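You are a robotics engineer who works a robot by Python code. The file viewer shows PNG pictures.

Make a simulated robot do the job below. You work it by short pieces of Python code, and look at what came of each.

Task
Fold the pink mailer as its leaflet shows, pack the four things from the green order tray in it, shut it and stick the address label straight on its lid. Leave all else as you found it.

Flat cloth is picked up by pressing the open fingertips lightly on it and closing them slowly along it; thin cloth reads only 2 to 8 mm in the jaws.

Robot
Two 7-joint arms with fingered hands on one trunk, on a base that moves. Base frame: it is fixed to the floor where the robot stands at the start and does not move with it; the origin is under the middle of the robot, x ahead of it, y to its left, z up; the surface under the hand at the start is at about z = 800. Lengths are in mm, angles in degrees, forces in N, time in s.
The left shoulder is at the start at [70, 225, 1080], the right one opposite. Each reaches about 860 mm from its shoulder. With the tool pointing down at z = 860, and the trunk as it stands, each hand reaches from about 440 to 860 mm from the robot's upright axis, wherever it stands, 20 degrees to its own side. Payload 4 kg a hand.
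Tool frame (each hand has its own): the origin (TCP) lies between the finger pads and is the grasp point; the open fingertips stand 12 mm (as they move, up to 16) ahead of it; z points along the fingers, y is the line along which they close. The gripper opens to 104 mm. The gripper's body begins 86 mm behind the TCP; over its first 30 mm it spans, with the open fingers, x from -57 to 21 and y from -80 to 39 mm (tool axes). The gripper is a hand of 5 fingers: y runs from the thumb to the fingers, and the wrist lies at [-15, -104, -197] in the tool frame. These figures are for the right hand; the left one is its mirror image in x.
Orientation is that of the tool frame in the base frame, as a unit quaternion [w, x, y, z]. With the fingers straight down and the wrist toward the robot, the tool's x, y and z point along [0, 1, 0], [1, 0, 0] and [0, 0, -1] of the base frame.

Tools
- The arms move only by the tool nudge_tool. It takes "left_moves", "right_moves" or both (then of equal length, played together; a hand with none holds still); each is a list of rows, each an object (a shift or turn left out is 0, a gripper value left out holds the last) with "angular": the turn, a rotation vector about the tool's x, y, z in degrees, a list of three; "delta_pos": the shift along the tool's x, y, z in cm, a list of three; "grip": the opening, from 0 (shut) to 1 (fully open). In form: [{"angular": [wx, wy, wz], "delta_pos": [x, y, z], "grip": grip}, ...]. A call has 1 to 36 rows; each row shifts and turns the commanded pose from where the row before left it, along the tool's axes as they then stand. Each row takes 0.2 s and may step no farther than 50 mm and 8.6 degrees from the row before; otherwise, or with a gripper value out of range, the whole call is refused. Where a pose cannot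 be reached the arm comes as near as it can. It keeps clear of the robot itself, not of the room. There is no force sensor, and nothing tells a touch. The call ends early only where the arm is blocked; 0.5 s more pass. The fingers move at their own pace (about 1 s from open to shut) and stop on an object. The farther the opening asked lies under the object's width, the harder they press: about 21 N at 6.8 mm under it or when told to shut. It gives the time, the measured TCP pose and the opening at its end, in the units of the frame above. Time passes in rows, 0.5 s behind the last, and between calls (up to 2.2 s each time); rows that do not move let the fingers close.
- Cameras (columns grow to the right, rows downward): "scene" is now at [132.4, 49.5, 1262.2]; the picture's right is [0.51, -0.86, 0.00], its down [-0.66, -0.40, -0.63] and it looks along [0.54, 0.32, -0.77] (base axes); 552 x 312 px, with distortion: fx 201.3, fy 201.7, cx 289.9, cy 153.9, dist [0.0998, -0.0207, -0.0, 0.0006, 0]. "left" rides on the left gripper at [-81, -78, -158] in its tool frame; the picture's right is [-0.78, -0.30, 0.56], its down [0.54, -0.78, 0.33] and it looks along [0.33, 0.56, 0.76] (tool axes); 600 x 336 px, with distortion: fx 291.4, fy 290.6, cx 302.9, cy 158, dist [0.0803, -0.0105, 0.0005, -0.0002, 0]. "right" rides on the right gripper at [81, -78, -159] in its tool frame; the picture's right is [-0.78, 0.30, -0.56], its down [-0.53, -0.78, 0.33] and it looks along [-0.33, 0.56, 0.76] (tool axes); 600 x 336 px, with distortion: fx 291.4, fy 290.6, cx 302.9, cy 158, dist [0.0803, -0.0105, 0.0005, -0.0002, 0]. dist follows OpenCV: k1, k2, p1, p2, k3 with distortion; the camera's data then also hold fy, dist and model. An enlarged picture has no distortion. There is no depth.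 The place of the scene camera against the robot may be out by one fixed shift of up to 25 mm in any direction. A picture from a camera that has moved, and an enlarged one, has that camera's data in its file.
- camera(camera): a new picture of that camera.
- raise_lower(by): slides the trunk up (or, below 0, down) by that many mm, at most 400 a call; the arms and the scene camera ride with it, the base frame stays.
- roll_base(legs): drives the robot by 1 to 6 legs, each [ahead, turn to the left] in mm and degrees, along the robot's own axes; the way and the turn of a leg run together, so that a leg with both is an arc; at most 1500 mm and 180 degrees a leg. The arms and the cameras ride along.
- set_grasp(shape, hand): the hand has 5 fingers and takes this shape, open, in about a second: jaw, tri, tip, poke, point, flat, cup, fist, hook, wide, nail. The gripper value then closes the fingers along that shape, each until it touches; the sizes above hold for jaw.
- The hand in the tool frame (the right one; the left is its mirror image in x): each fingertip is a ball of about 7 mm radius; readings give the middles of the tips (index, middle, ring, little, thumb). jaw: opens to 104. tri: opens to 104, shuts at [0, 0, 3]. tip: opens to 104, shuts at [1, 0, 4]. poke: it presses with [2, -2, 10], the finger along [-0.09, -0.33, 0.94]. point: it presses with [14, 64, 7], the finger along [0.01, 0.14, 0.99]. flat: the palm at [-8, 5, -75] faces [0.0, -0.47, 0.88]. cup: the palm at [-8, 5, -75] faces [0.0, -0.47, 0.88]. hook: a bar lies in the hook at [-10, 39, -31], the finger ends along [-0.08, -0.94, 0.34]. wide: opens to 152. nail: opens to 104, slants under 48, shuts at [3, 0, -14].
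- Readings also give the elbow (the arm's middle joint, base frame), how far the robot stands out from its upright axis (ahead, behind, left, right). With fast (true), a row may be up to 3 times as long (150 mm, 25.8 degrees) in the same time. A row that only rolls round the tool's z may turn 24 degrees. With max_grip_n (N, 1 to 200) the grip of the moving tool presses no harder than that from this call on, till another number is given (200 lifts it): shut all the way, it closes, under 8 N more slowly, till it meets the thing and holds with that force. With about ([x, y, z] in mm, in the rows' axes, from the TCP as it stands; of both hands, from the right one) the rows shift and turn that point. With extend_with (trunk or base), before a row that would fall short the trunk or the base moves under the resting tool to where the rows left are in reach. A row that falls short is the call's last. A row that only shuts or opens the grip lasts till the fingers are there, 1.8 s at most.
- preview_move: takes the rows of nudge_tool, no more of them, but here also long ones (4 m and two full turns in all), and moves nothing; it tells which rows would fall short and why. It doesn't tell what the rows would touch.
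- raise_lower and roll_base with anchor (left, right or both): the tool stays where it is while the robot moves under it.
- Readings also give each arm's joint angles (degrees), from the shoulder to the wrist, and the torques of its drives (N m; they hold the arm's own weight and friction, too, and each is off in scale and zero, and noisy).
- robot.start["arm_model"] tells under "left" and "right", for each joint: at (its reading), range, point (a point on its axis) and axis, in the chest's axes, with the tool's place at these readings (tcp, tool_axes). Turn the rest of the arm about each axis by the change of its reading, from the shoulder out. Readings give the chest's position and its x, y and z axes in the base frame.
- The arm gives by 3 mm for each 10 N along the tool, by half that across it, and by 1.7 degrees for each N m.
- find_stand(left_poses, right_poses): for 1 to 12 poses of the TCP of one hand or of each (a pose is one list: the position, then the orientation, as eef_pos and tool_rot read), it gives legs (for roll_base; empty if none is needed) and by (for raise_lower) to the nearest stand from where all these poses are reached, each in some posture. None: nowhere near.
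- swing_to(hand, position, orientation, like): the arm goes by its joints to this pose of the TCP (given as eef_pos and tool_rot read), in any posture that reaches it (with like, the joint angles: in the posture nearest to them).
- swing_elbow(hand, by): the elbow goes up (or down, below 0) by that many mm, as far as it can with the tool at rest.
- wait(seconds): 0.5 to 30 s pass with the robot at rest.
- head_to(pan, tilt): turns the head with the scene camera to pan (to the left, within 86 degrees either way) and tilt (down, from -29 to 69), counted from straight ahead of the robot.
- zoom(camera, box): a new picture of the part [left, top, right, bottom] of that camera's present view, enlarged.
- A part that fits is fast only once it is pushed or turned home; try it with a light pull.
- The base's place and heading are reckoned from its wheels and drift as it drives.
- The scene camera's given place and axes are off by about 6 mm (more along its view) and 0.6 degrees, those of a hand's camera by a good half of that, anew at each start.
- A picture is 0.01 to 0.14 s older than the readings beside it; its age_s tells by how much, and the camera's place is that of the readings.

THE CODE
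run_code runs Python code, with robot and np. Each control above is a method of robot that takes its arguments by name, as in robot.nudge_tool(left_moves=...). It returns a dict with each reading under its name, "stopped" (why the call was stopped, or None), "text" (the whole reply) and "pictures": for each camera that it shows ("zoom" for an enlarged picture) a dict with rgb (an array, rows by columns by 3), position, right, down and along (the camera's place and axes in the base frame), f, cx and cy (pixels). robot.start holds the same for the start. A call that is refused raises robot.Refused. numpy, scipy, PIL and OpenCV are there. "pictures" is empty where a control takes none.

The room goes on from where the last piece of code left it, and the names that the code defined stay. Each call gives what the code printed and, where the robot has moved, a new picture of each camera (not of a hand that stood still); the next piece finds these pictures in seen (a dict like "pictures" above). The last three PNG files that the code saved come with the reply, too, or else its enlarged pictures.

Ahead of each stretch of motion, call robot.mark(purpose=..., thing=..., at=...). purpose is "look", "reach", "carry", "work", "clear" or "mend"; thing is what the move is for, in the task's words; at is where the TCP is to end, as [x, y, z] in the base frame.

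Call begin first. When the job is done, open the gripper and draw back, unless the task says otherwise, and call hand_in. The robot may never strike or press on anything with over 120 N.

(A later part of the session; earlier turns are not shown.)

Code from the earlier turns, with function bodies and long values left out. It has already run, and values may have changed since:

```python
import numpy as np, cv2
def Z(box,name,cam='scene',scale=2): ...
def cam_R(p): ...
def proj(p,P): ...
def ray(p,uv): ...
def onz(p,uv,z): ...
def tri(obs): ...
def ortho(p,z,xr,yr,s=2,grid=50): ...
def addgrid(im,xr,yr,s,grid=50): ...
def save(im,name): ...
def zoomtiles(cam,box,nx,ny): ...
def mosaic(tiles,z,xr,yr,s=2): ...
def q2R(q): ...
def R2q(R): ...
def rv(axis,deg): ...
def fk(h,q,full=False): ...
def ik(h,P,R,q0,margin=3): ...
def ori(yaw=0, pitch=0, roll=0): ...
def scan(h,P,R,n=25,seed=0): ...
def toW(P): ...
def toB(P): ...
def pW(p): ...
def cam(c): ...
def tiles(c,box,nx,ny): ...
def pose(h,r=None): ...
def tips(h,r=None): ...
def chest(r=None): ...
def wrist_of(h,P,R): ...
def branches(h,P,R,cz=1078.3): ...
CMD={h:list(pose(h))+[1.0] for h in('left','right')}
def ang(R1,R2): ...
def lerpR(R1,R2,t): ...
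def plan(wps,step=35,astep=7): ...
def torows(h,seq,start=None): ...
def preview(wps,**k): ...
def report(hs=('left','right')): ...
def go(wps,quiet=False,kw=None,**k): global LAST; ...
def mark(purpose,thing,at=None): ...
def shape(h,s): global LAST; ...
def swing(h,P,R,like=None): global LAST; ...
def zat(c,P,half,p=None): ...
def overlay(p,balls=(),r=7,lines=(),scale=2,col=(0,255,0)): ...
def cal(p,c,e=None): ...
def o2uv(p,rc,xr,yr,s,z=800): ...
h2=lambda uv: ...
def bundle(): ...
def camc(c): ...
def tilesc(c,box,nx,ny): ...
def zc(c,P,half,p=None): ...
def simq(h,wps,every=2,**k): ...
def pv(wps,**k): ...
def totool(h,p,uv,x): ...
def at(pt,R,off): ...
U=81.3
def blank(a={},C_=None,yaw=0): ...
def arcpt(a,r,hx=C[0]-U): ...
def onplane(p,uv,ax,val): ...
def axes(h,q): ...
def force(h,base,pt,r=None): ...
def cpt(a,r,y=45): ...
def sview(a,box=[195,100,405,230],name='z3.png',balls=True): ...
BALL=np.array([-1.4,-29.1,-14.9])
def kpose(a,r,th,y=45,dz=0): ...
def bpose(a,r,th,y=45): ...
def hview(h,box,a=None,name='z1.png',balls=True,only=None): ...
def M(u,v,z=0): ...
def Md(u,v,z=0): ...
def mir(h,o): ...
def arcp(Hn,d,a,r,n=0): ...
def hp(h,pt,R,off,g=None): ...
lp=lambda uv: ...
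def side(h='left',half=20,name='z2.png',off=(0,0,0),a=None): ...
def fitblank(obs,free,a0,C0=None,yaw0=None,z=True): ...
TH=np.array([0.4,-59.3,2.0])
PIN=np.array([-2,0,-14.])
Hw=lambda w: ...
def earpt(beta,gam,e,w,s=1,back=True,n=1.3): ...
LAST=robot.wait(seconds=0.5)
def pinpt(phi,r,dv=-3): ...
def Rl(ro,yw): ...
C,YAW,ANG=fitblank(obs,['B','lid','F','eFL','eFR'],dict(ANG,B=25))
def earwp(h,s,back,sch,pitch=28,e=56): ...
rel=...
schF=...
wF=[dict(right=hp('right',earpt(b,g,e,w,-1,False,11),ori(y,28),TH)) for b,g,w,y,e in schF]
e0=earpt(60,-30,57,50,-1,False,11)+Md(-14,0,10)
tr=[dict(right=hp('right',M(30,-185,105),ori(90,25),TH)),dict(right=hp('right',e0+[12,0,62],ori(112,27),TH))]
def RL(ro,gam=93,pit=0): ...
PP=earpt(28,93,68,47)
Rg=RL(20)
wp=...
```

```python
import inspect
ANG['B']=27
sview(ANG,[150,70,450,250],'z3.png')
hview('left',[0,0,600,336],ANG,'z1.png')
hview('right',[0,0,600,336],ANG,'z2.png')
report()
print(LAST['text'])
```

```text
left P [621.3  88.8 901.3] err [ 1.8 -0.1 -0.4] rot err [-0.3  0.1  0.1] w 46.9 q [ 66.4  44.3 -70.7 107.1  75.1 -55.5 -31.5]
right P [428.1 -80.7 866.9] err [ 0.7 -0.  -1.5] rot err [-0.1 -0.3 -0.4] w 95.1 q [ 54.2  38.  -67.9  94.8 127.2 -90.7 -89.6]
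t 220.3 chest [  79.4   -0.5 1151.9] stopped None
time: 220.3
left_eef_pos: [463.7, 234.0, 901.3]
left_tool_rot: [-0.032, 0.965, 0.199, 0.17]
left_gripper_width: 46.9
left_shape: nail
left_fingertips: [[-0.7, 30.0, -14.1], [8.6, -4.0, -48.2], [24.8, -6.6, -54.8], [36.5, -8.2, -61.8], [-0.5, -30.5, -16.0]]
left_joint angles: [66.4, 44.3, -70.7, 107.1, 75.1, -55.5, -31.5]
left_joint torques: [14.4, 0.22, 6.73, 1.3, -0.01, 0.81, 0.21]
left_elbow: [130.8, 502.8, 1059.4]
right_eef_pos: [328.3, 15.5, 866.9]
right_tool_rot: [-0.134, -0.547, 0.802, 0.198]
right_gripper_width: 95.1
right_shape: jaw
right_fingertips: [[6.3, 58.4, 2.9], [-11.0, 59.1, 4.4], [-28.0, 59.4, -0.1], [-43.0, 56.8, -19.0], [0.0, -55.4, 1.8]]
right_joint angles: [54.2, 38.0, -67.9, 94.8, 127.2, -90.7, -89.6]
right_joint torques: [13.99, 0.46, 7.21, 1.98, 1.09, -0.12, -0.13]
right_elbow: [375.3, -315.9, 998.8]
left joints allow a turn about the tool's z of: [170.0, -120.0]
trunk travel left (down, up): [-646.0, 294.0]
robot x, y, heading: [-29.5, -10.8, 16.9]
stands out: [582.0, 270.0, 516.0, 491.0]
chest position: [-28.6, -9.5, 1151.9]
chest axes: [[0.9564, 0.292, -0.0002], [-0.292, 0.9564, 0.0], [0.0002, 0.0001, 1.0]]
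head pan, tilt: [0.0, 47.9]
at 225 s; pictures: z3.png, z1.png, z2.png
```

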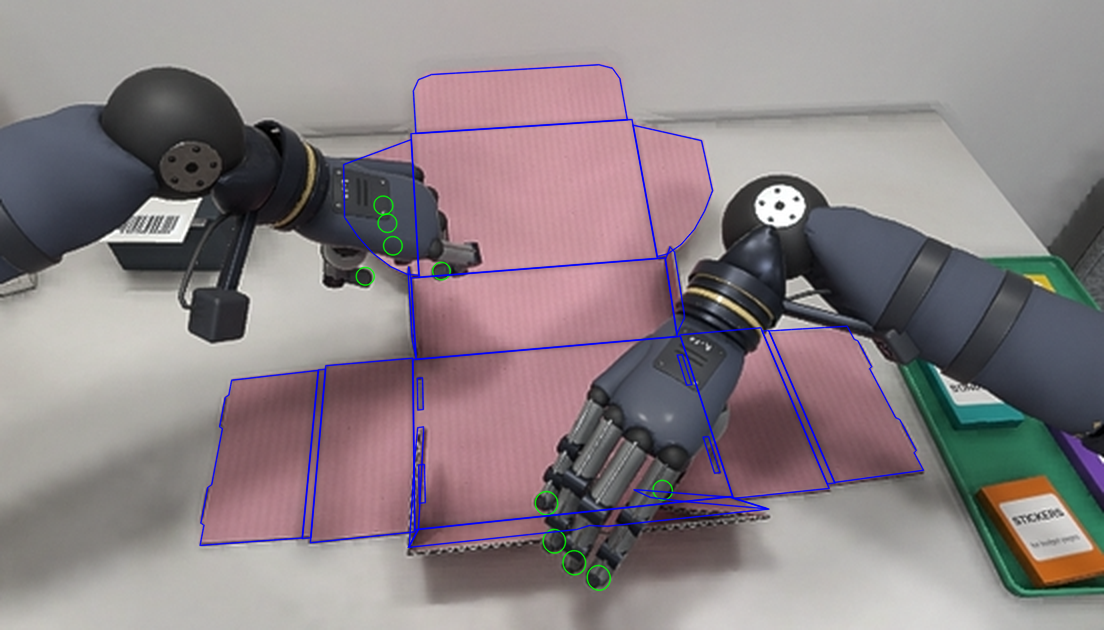

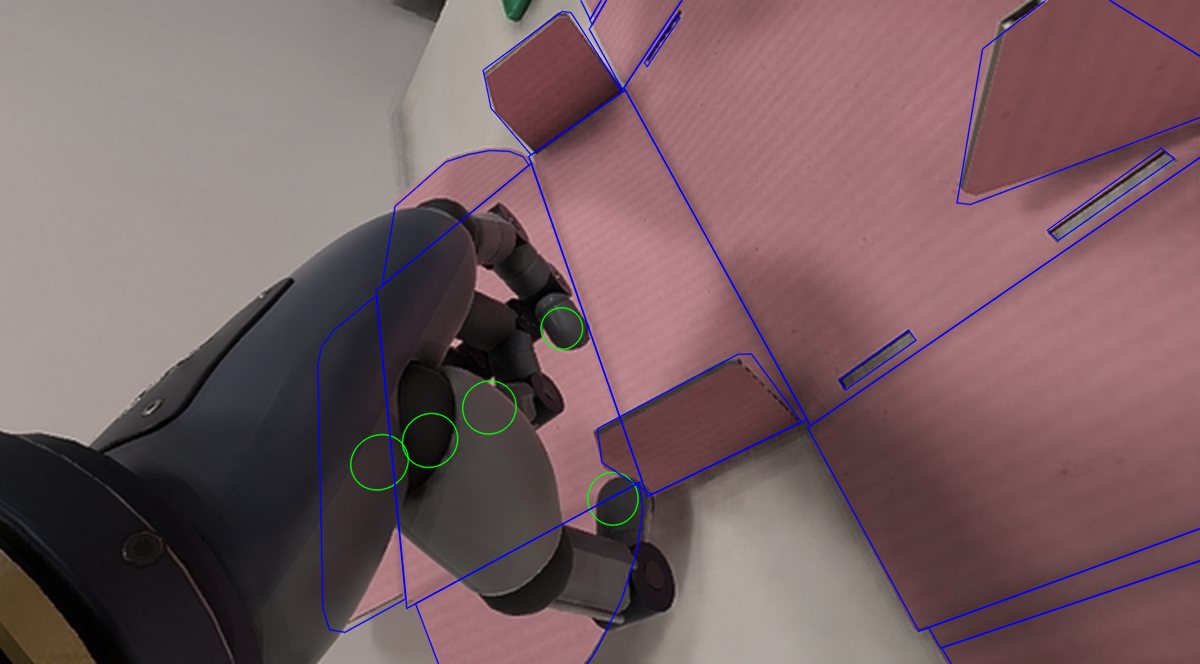

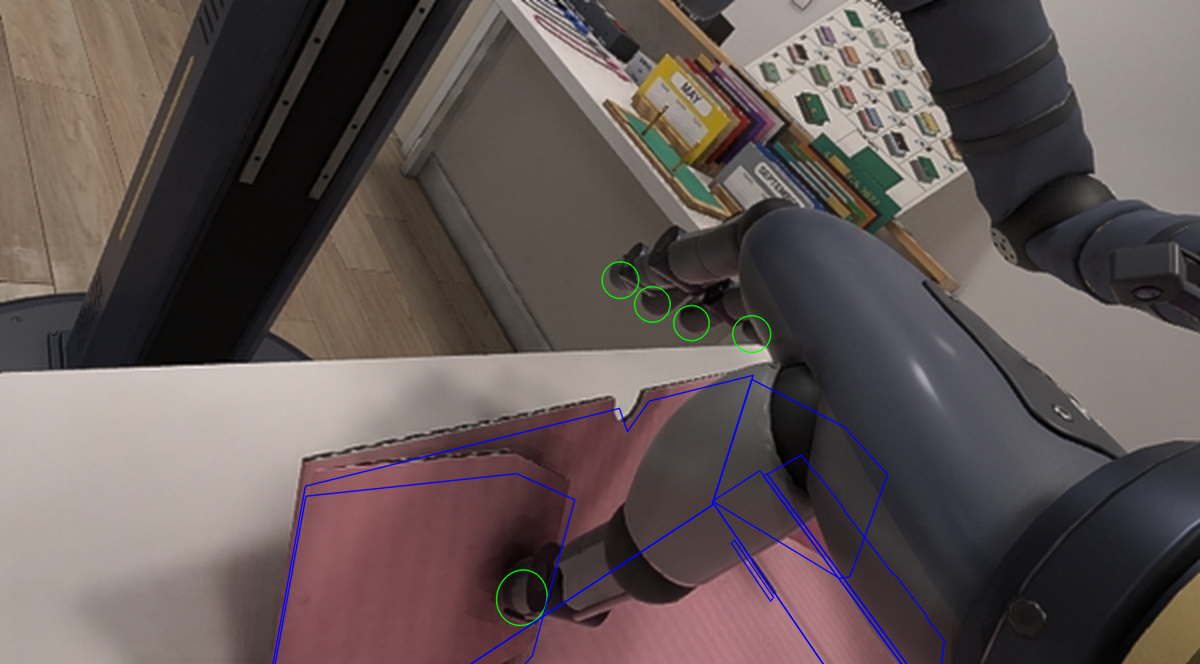

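```python
pr=hview('right',[0,0,600,336],None,'z2.png')
pl_=hview('left',[0,0,600,336],None,'z1.png')
def toM(P): return rv([0,0,1],-YAW)@(np.array(P)-C)
obs=[(pr,(303,460),'F',(-U-78.3,-123,0)),(pr,(613,399),'F',(-U-78.3,-10.5,0)),
     (pl_,(1046,233),'base',(-26.5,117,0)),(pl_,(1174,159),'base',(-60,121.7,0)),(pl_,(839,381),'base',(60,117,0)),(pl_,(916,340),'base',(26.5,121.7,0)),(pl_,(648,65),'base',(60,-117,0)),
     (pl_,(597,432),'eBL',(U+60,200,0)),(pl_,(741,360),'eBL',(U+6,200,0)),(pl_,(486,72),'eBR',(U+60,-200,0)),(pl_,(565,13),'eBR',(U+6,-200,0))]
C2,Y2,A2=fitblank(obs,['F','B','eBL','eBR'],ANG)
b=toM(tips('right')[4]); print('ball',b)
F=np.radians(A2['F']); uu=-b[0]-U; print('w',uu*np.cos(F)+b[2]*np.sin(F),'lift',-uu*np.sin(F)+b[2]*np.cos(F),'e',122.5+b[1])
print(TH,BALL,PIN)
```

```text
C [545.4 -39.3] yaw 5.59 {'F': 55.0, 'B': 26.9, 'eBL': 91.7, 'eBR': 102.8} res 1.2274619861834344
ball [-87.4 -61.7  37.2]
w 33.9640819472403 lift 16.31363410719107 e 60.782081535549544
[  0.4 -59.3   2. ] [ -1.4 -29.1 -14.9] [ -2.   0. -14.]
at 228 s; pictures: z2.png, z1.png
```

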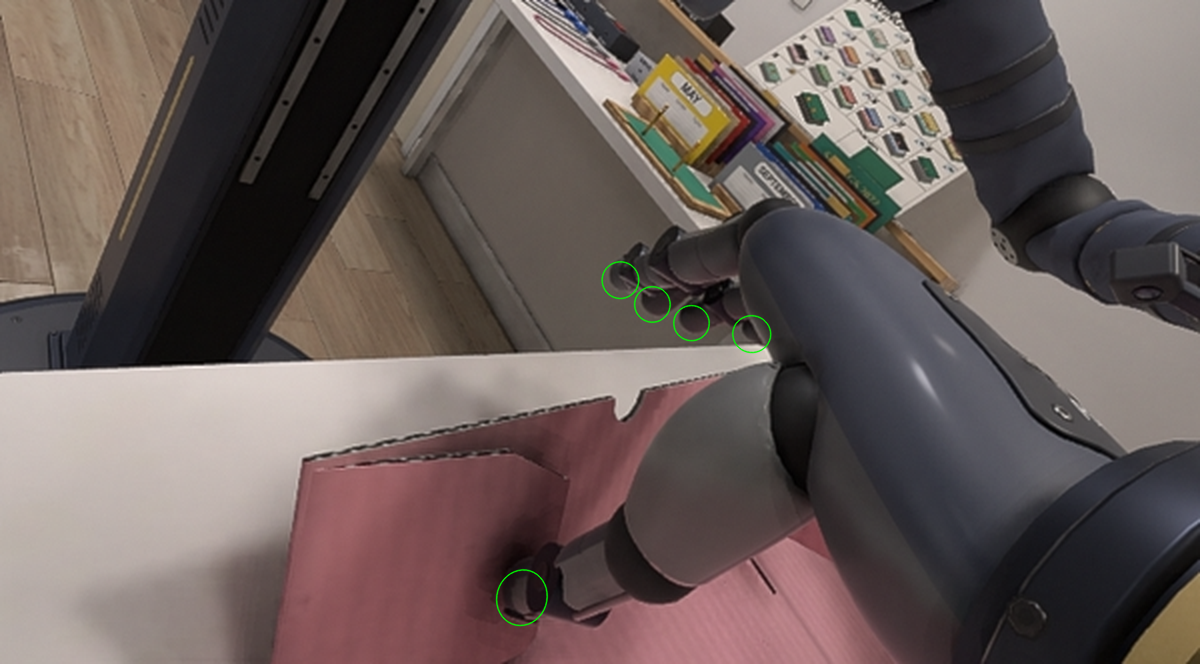

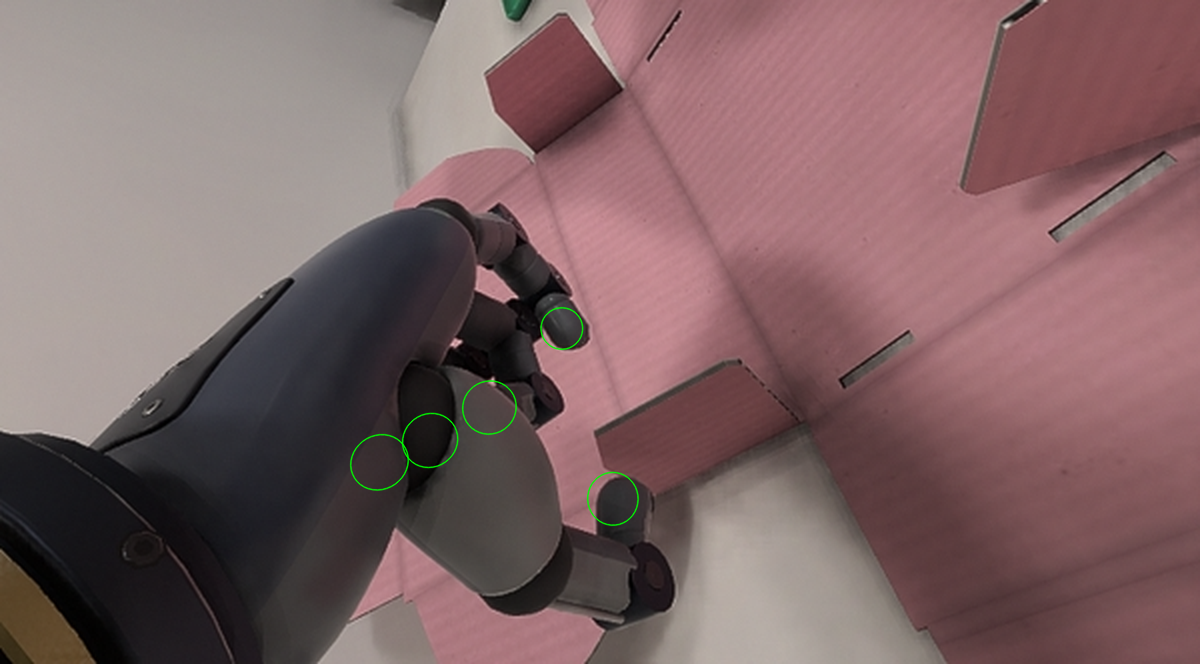

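```python
C=np.array([545.8,-39.6,802.4]); YAW=5.8; ANG.update(F=57,B=27,eBL=92,eBR=102)
Rr0=CMD['right'][1]
RP=ori(90+YAW,0); RFl=ori(-90+YAW,60)
P0=CMD['left'][0]
w1=[dict(right=hp('right',earpt(56,150,61,40,-1,False,11),Rr0,TH),left=(P0+[0,4,22],RL(16,pit=5),0.55),n=2),
    dict(right=hp('right',earpt(56,125,62,55,-1,False,11),Rr0,TH),left=(P0+[-10,35,45],RL(12,pit=15),0.7),n=2),
    dict(right=hp('right',earpt(56,105,62,80,-1,False,11),ori(138,26),TH),left=(P0+[-35,80,50],RL(8,pit=27),0.85),n=2),
    dict(right=hp('right',M(-55,-95,135),ori(126,18),TH),left=hp('left',M(25,285,95),RL(3,pit=42),TH,1.0)),
    dict(right=(M(60,-25,110),ori(104,5),None),left=hp('left',M(10,305,50),ori(-90+YAW,55),TH)),
    dict(right=(M(112,-20,62),RP,None),left=hp('left',M(10,305,22),RFl,TH),step=25)]
simq('right',w1); simq('left',w1); pv(w1)
# K hold check
RK=ori(YAW-8,6)
wk=w1+[dict(right=(M(116,-20,4),RP,None)),dict(right=(M(60,-30,130),ori(70,0),None)),dict(right=hp('right',M(-145,-90,120),RK,TH)),dict(right=hp('right',M(-88,-90,62),RK,TH))]
simq('right',wk,every=4)
```

```text
0 [435.  -85.4 877.8] [ 55.4  37.9 -67.3  93.8 128.4 -92.3 -89.5] e0 elb [ 377.3 -413.8 1003.8]
2 [ 446.4 -100.2  898.1] [ 57.5  39.  -66.   92.8 130.6 -95.1 -89. ] e0 elb [ 379.5 -419.4 1014.8]
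4 [ 447.6 -119.5  920.2] [ 58.8  42.9 -64.3  95.6 132.4 -95.3 -86.8] e0 elb [ 371.  -437.3 1027.8]
6 [ 452.4 -117.4  940. ] [ 60.8  45.7 -63.1 100.3 131.2 -90.4 -80.4] e0 elb [ 366.1 -449.4 1041.2]
8 [467.6 -94.8 957.6] [ 64.5  45.1 -63.1 103.8 126.5 -83.4 -70.5] e0 elb [ 375.  -446.8 1054.4]
10 [523.8 -80.2 939.5] [ 67.4  40.3 -65.8  95.9 119.4 -80.  -66.4] e0 elb [ 395.5 -425.4 1058. ]
12 [579.9 -65.7 921.4] [ 70.2  34.9 -68.7  87.2 112.3 -76.4 -62.1] e0 elb [ 416.4 -399.1 1063.2]
14 [625.1 -55.  896.4] [ 71.5  29.6 -71.6  78.5 106.5 -73.2 -59.4] e0 elb [ 432.3 -372.4 1064.1]
16 [659.2 -48.2 864.4] [ 71.6  24.6 -74.   69.6 102.4 -70.2 -58.5] e0 elb [ 443.3 -345.7 1059.7]
0 [619.5  90.9 912.7] [ 66.6  45.1 -68.9 106.   80.9 -55.7 -35.1] e0 elb [ 377.9  445.  1061.2]
2 [614.5 108.4 935.2] [ 64.1  49.2 -63.2 104.   95.1 -55.3 -45.3] e0 elb [ 359.4  462.4 1060.1]
4 [597.  146.4 949.2] [ 55.7  56.3 -54.4 102.4 114.1 -55.4 -60.8] e0 elb [ 318.1  489.9 1051. ]
6 [570.9 180.5 947.3] [ 43.8  62.1 -46.  100.5 132.2 -57.1 -76.2] e0 elb [ 275.   509.2 1041.1]
8 [543.6 203.7 938.5] [ 31.9  65.2 -39.6  98.3 147.1 -60.6 -88.9] e0 elb [ 241.7  518.5 1033.1]
10 [537.3 215.3 923.9] [ 26.6  64.3 -37.4  94.4 153.  -64.1 -95.6] e0 elb [ 232.4  516.5 1021.7]
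12 [531.  226.8 909.4] [  22.3   62.7  -35.7   90.   157.8  -68.6 -101. ] e0 elb [ 225.7  512.3 1008.9]
14 [527.7 234.1 893.7] [  19.9   60.2  -35.1   85.3  160.6  -72.9 -105. ] e0 elb [223.8 505.1 994.4]
16 [527.3 237.  876.8] [  18.9   57.2  -35.    80.6  161.8  -76.8 -108.1] e0 elb [225.8 495.4 979. ]
17 rows; every row is in reach
0 [435.  -85.4 877.8] [ 55.4  37.9 -67.3  93.8 128.4 -92.3 -89.5] e0 elb [ 377.3 -413.8 1003.8]
4 [ 447.6 -119.5  920.2] [ 58.8  42.9 -64.3  95.6 132.4 -95.3 -86.8] e0 elb [ 371.  -437.3 1027.8]
8 [467.6 -94.8 957.6] [ 64.5  45.1 -63.1 103.8 126.5 -83.4 -70.5] e0 elb [ 375.  -446.8 1054.4]
12 [579.9 -65.7 921.4] [ 70.2  34.9 -68.7  87.2 112.3 -76.4 -62.1] e0 elb [ 416.4 -399.1 1063.2]
16 [659.2 -48.2 864.4] [ 71.6  24.6 -74.   69.6 102.4 -70.2 -58.5] e0 elb [ 443.3 -345.7 1059.7]
20 [635.9 -55.6 869.4] [ 70.4  32.3 -75.2  84.6  95.  -61.9 -38.2] e0 elb [ 423.6 -385.6 1059.6]
24 [583.2 -78.3 932.1] [ 73.9  45.2 -74.5 112.3  74.7 -60.3   9.1] e0 elb [ 387.4 -446.2 1088.5]
28 [ 532.6 -108.3  931.4] [ 69.1  51.8 -73.2 132.4  50.  -72.   49.6] e0 elb [ 356.  -473.4 1079.2]
32 [ 482.  -138.2  930.8] [ 69.2  49.1 -76.3 143.   39.7 -96.1  81.3] e14 elb [ 366.7 -462.4 1074.3]
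36 [ 526.1 -139.9  872.6] [ 67.9  48.3 -88.3 135.6  26.2 -89.6  89.4] e0 elb [ 366.8 -458.8 1064.3]
at 230 s; pictures: scene
```

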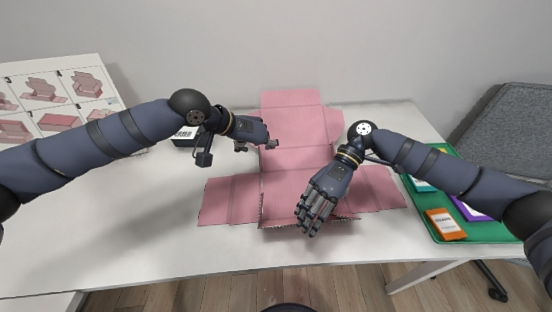

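```python
mark('reach','pink mailer: back wall and left side flap',M(112,-20,62))
go(w1)
ANG['eFR']=95
sview(ANG,[150,70,450,250],'z3.png')
hview('left',[0,0,600,336],ANG,'z1.png')
hview('right',[0,0,600,336],ANG,'z2.png')
print(LAST['left_fingertips'],LAST['right_joint torques']); TR0=LAST['right_joint torques']
```

```text
left P [527.7 237.  875.6] err [ 0.4 -0.  -1.2] rot err [-0.  -0.2  0.1] w 97.8 q [  14.2   52.6  -24.9   80.9  154.5  -78.5 -103.2]
right P [660.  -48.2 865.2] err [0.7 0.  0.8] rot err [-0.1  0.  -0. ] w 103.5 q [ 71.4  24.7 -73.3  69.7 101.8 -70.8 -58.2]
t 235.2 chest [  78.9    1.1 1151.3] stopped None
[[-0.2, 58.4, 2.4], [8.6, -4.0, -48.2], [24.8, -6.6, -54.8], [36.5, -8.2, -61.8], [-0.2, -58.9, 1.9]] [18.43, -0.5, 8.46, 1.82, 0.47, 0.41, -0.08]
at 237 s; pictures: scene, right, left, z3.png, z1.png, z2.png
```

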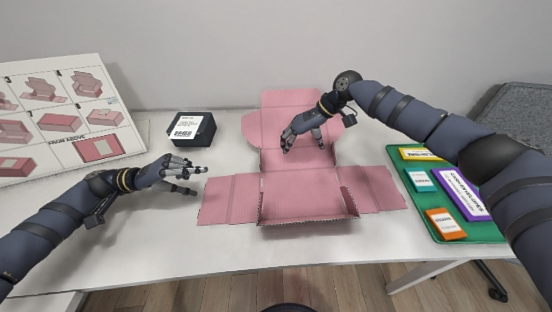

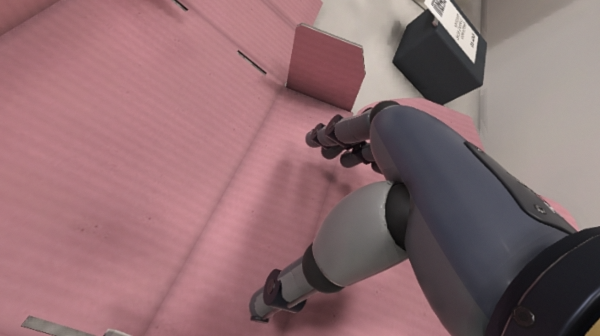

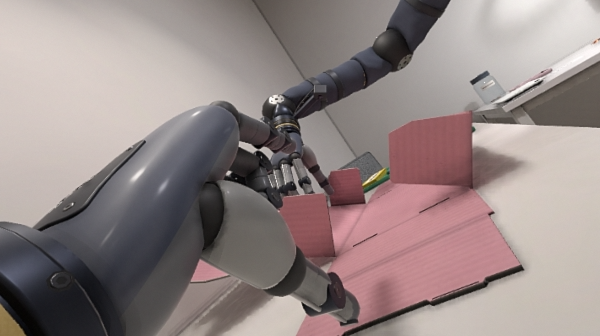

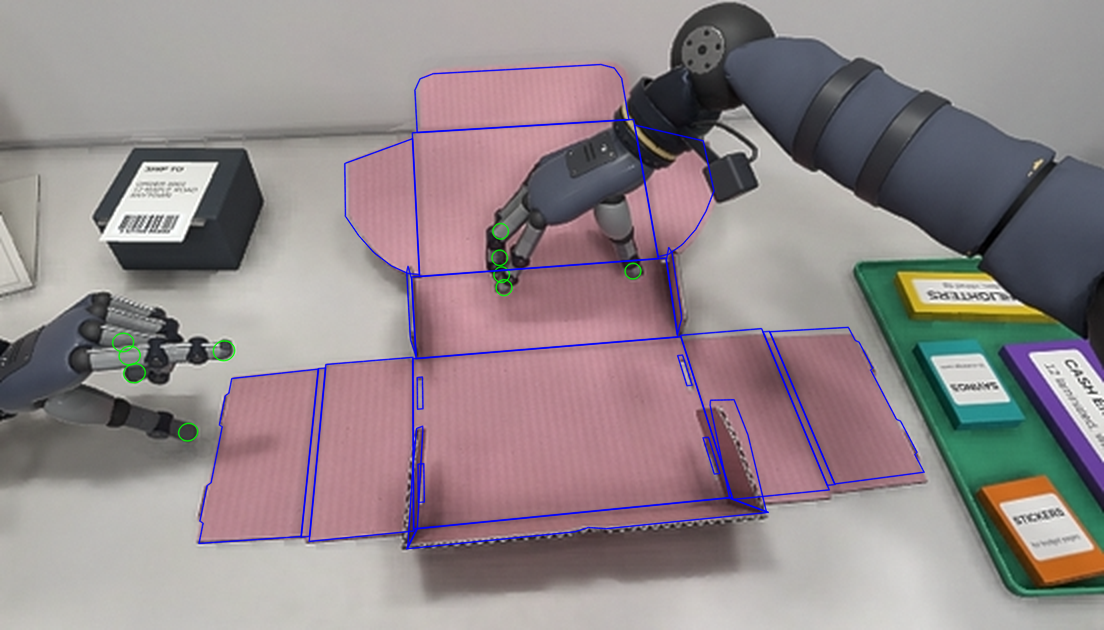

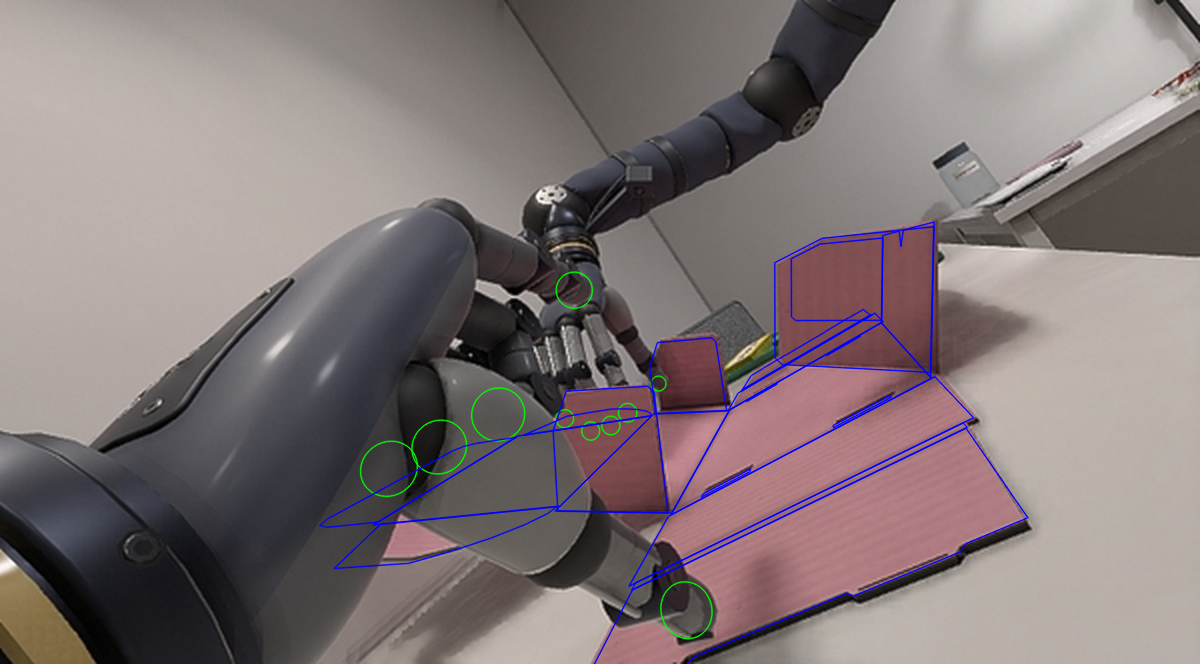

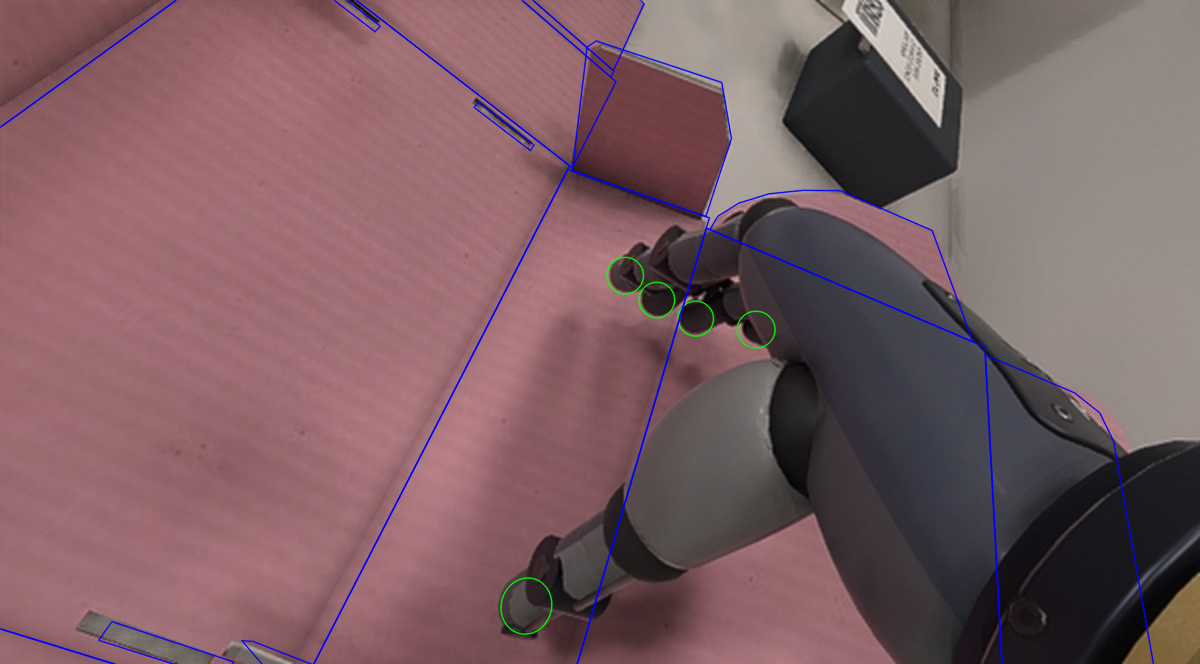

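```python
mark('work','pink mailer: press the back wall to rock the side flap up',M(118,-20,4))
go([dict(right=(M(113,-20,38),RP,None),n=1),dict(right=(M(118,-20,4),RP,None),step=8)])
sview(None,[150,70,450,250],'z3.png')
pl_=hview('left',[0,0,600,336],None,'z1.png')
pr=hview('right',[0,0,600,336],None,'z2.png')
print(force('right',TR0,pose('right')[0]))
```

```text
right P [665.5 -48.2 813.8] err [ 0.3 -0.6  7.4] rot err [ 0.9 -0.3 -0. ] w 102.8 q [ 66.4  22.3 -72.7  63.8 100.7 -67.8 -64.8]
t 239.7 chest [  76.5   -1.4 1151.3] stopped None
(array([  0.1,   1. , -11.1]), array([ 0.9, -0.5, -0.7,  0.2, -0.1, -0. , -0.1]))
at 242 s; pictures: scene, right, z3.png, z1.png, z2.png
```

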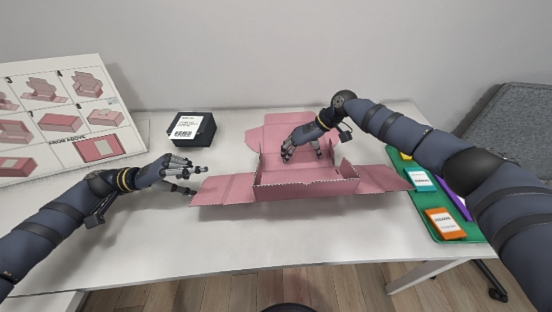

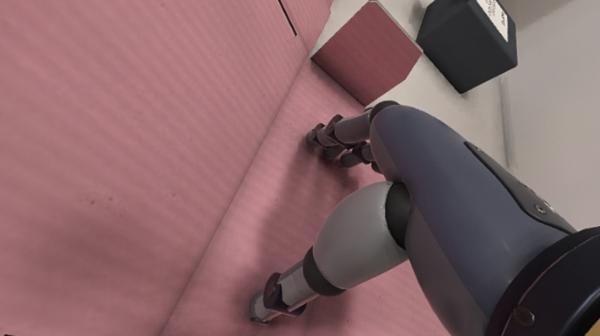

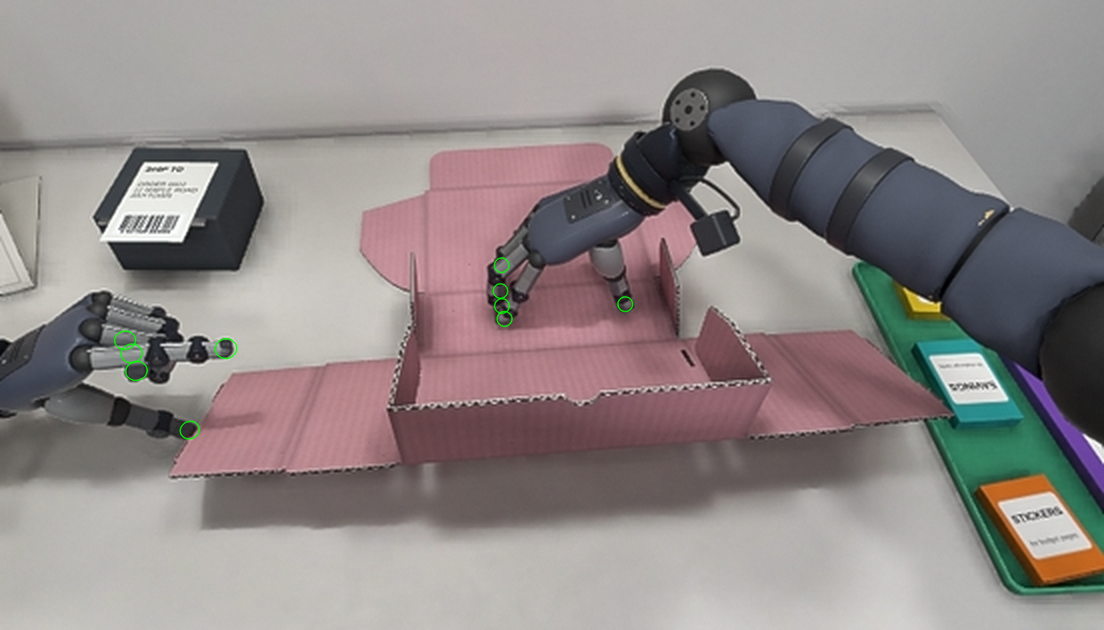

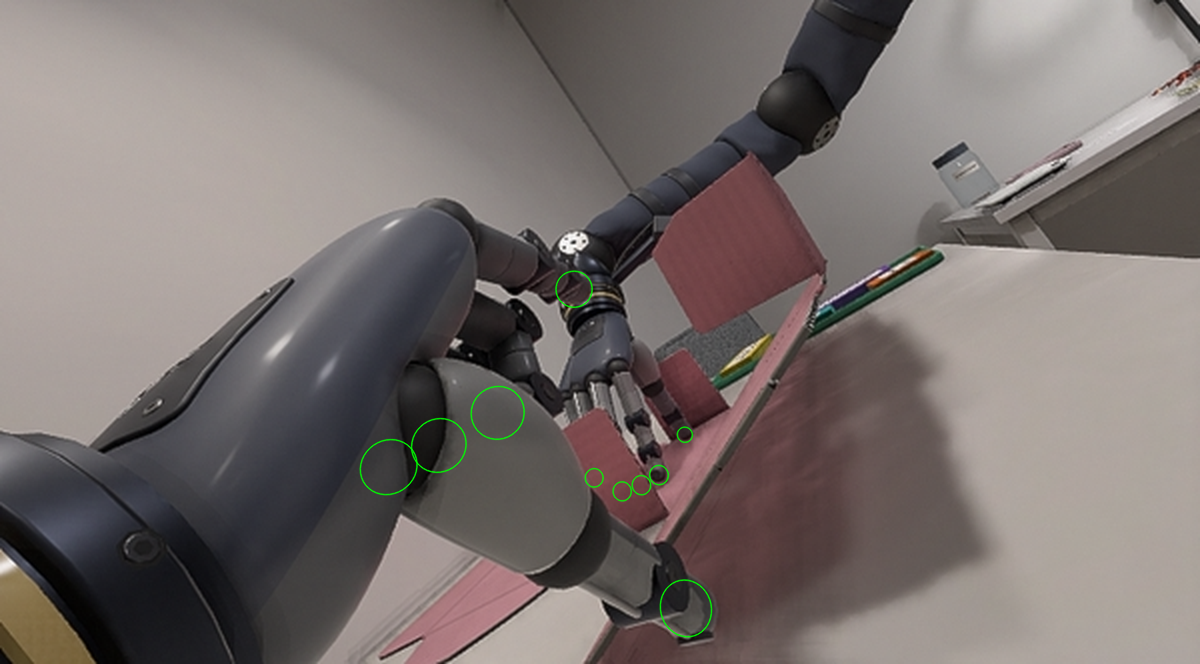

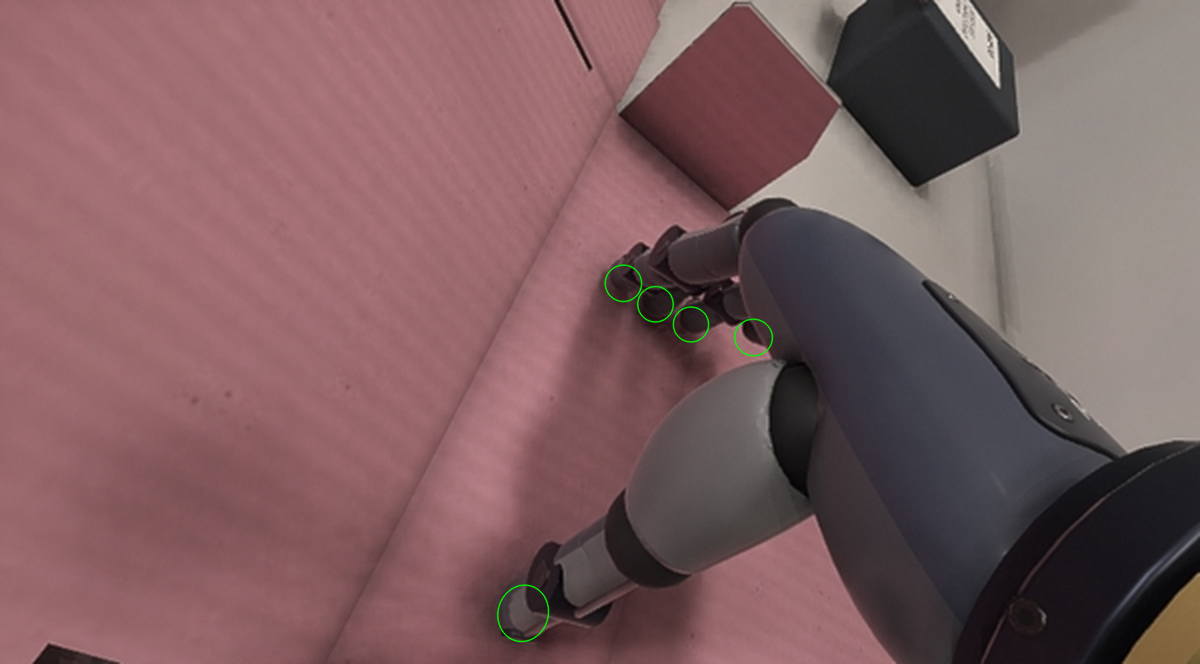

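```python
src=inspect.getsource(blank).replace("    out={};T={}\n","    M0=M0@H((U,0),(0,1,0),g('tip'))@H((0,V),(-1,0,0),g('upR'))@H((0,-V),(1,0,0),g('upL'))\n    out={};T={}\n")
exec(src); BLANKSRC=src
ps=sview(None,[150,70,450,250],'z3.png')
A=dict(ANG,tip=27,B=27,lid=0,eFR=108)
obs=[(ps,(171,476),'IL',(-76,287,0)),(ps,(953,414),'IR',(-76,-287,0)),(ps,(389,407),'F',(-U-78.3,123,0)),(ps,(770,378),'F',(-U-78.3,-123,0)),
 (pl_,(752,152),'eFL',(-U-72.5,175,0)),(pl_,(654,257),'eFL',(-U-60,200,0)),(pl_,(700,331),'eFL',(-U-6,200,0)),(pl_,(806,326),'IL',(-76,287,0)),
 (pr,(619,112),'eBL',(U+2.5,122.5,0)),(pr,(730,208),'eBL',(U+76,122.5,0)),(pr,(841,103),'eBL',(U+60,200,0)),(pr,(591,69),'base',(60,117,0))]
C2,Y2,A2=fitblank(obs,['tip','F','B','eBL','eFL','SL','SR'],A)
C_,Y_=C,YAW; C,YAW=C2,Y2
sview(A2,[150,70,450,250],'z3.png');hview('left',[0,0,600,336],A2,'z1.png');hview('right',[0,0,600,336],A2,'z2.png')
print(toM(tips('left')[4]))
```

```text
C [545.1 -37.8] yaw 6.27 {'tip': 25.1, 'F': 53.4, 'B': 26.3, 'eBL': 96.0, 'eFL': 106.6, 'SL': 2.4, 'SR': -1.1} res 33.93377012424926
[ 13.1 301.3  22.9]
at 246 s; pictures: z3.png, z1.png, z2.png
```

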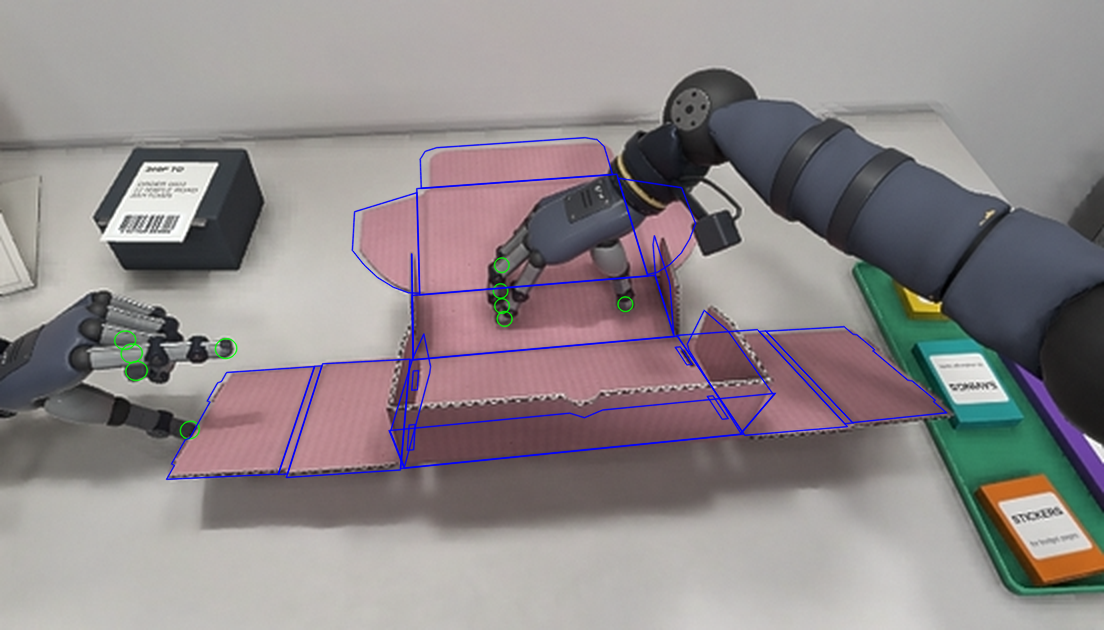

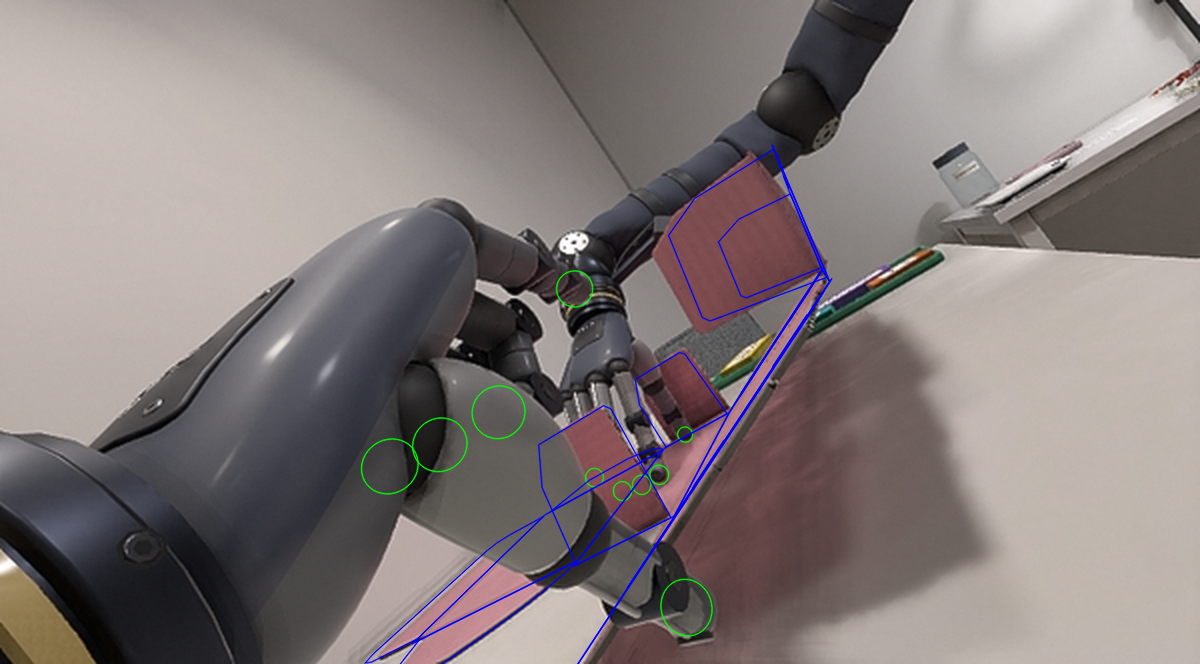

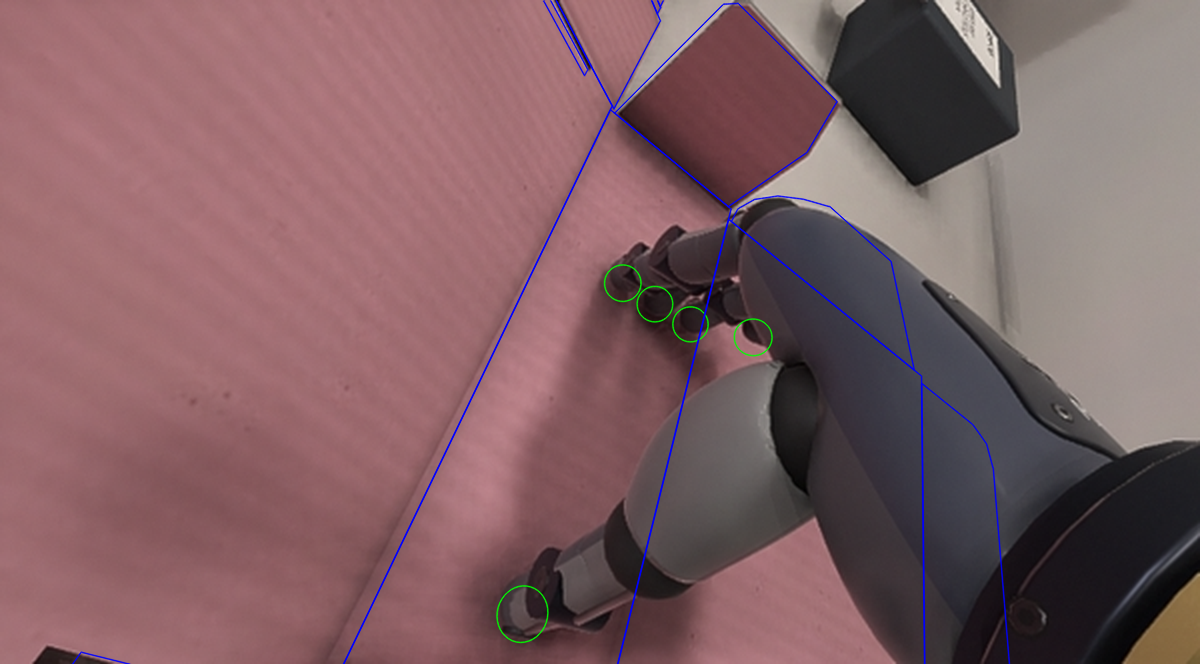

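```python
obs[7]=(pl_,(775,383),'IL',(-76,287,-1))
obs+=[(ps,(431,189),'lid',(U+78+159,115,0)),(ps,(362,211),'wL',(U+78+128,183.5,0))]
C,YAW=C_,Y_
C2,Y2,A2=fitblank(obs,['tip','F','B','eBL','eFL','SL','SR'],A)
C,YAW=C2,Y2
sview(A2,[150,70,450,250],'z3.png');hview('left',[0,0,600,336],A2,'z1.png')
print(toM(tips('left')[4]))
```

```text
C [543.2 -36.4] yaw 4.19 {'tip': 25.7, 'F': 53.1, 'B': 25.9, 'eBL': 90.2, 'eFL': 113.4, 'SL': -0.3, 'SR': 2.3} res 35.018911090013944
[  3.9 300.   22.9]
at 249 s; pictures: z3.png, z1.png
```

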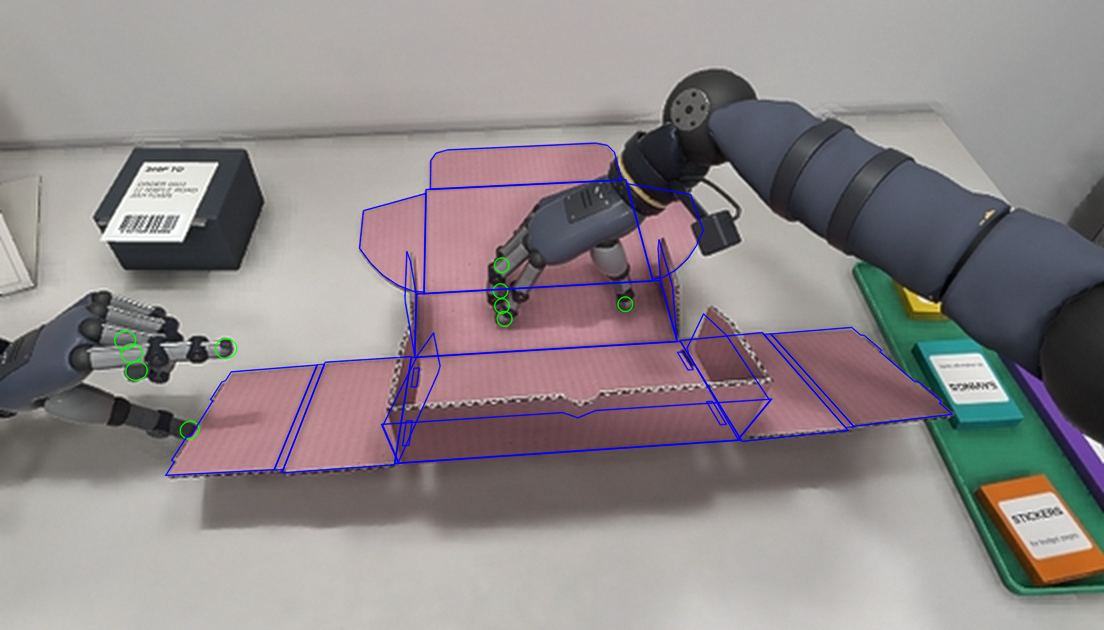

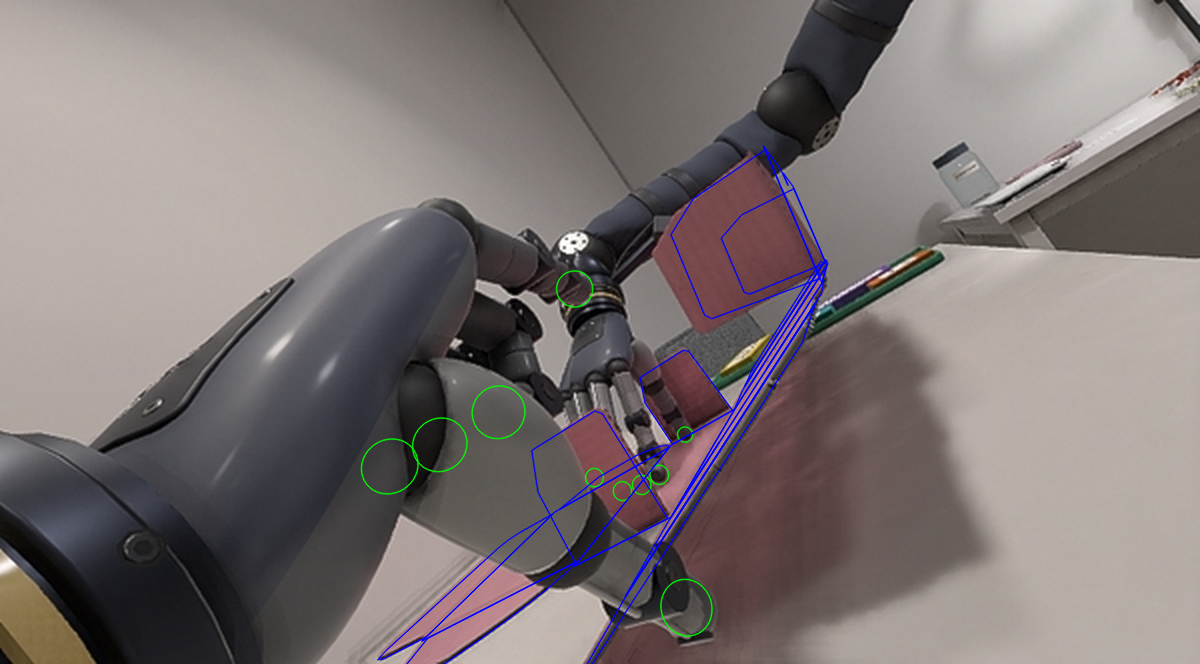

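```python
obs[7]=(pl_,(806,326),'IL',(-76,287,-1)); obs[4]=(pl_,(752,152),'eFL',(-U-76,122.5,-1))
C,YAW=C_,Y_
C2,Y2,A2=fitblank(obs,['tip','F','B','eBL','eFL','SL','SR'],A)
C,YAW=C2,Y2
sview(A2,[150,70,450,250],'z3.png');hview('left',[0,0,600,336],A2,'z1.png')
print(toM(tips('left')[4]))
```

```text
C [541.8 -38.9] yaw 4.62 {'tip': 26.5, 'F': 60.2, 'B': 27.3, 'eBL': 92.2, 'eFL': 102.4, 'SL': 0.0, 'SR': 1.0} res 6.3828568643200505
[  7.8 302.3  22.9]
at 252 s; pictures: z3.png, z1.png
```

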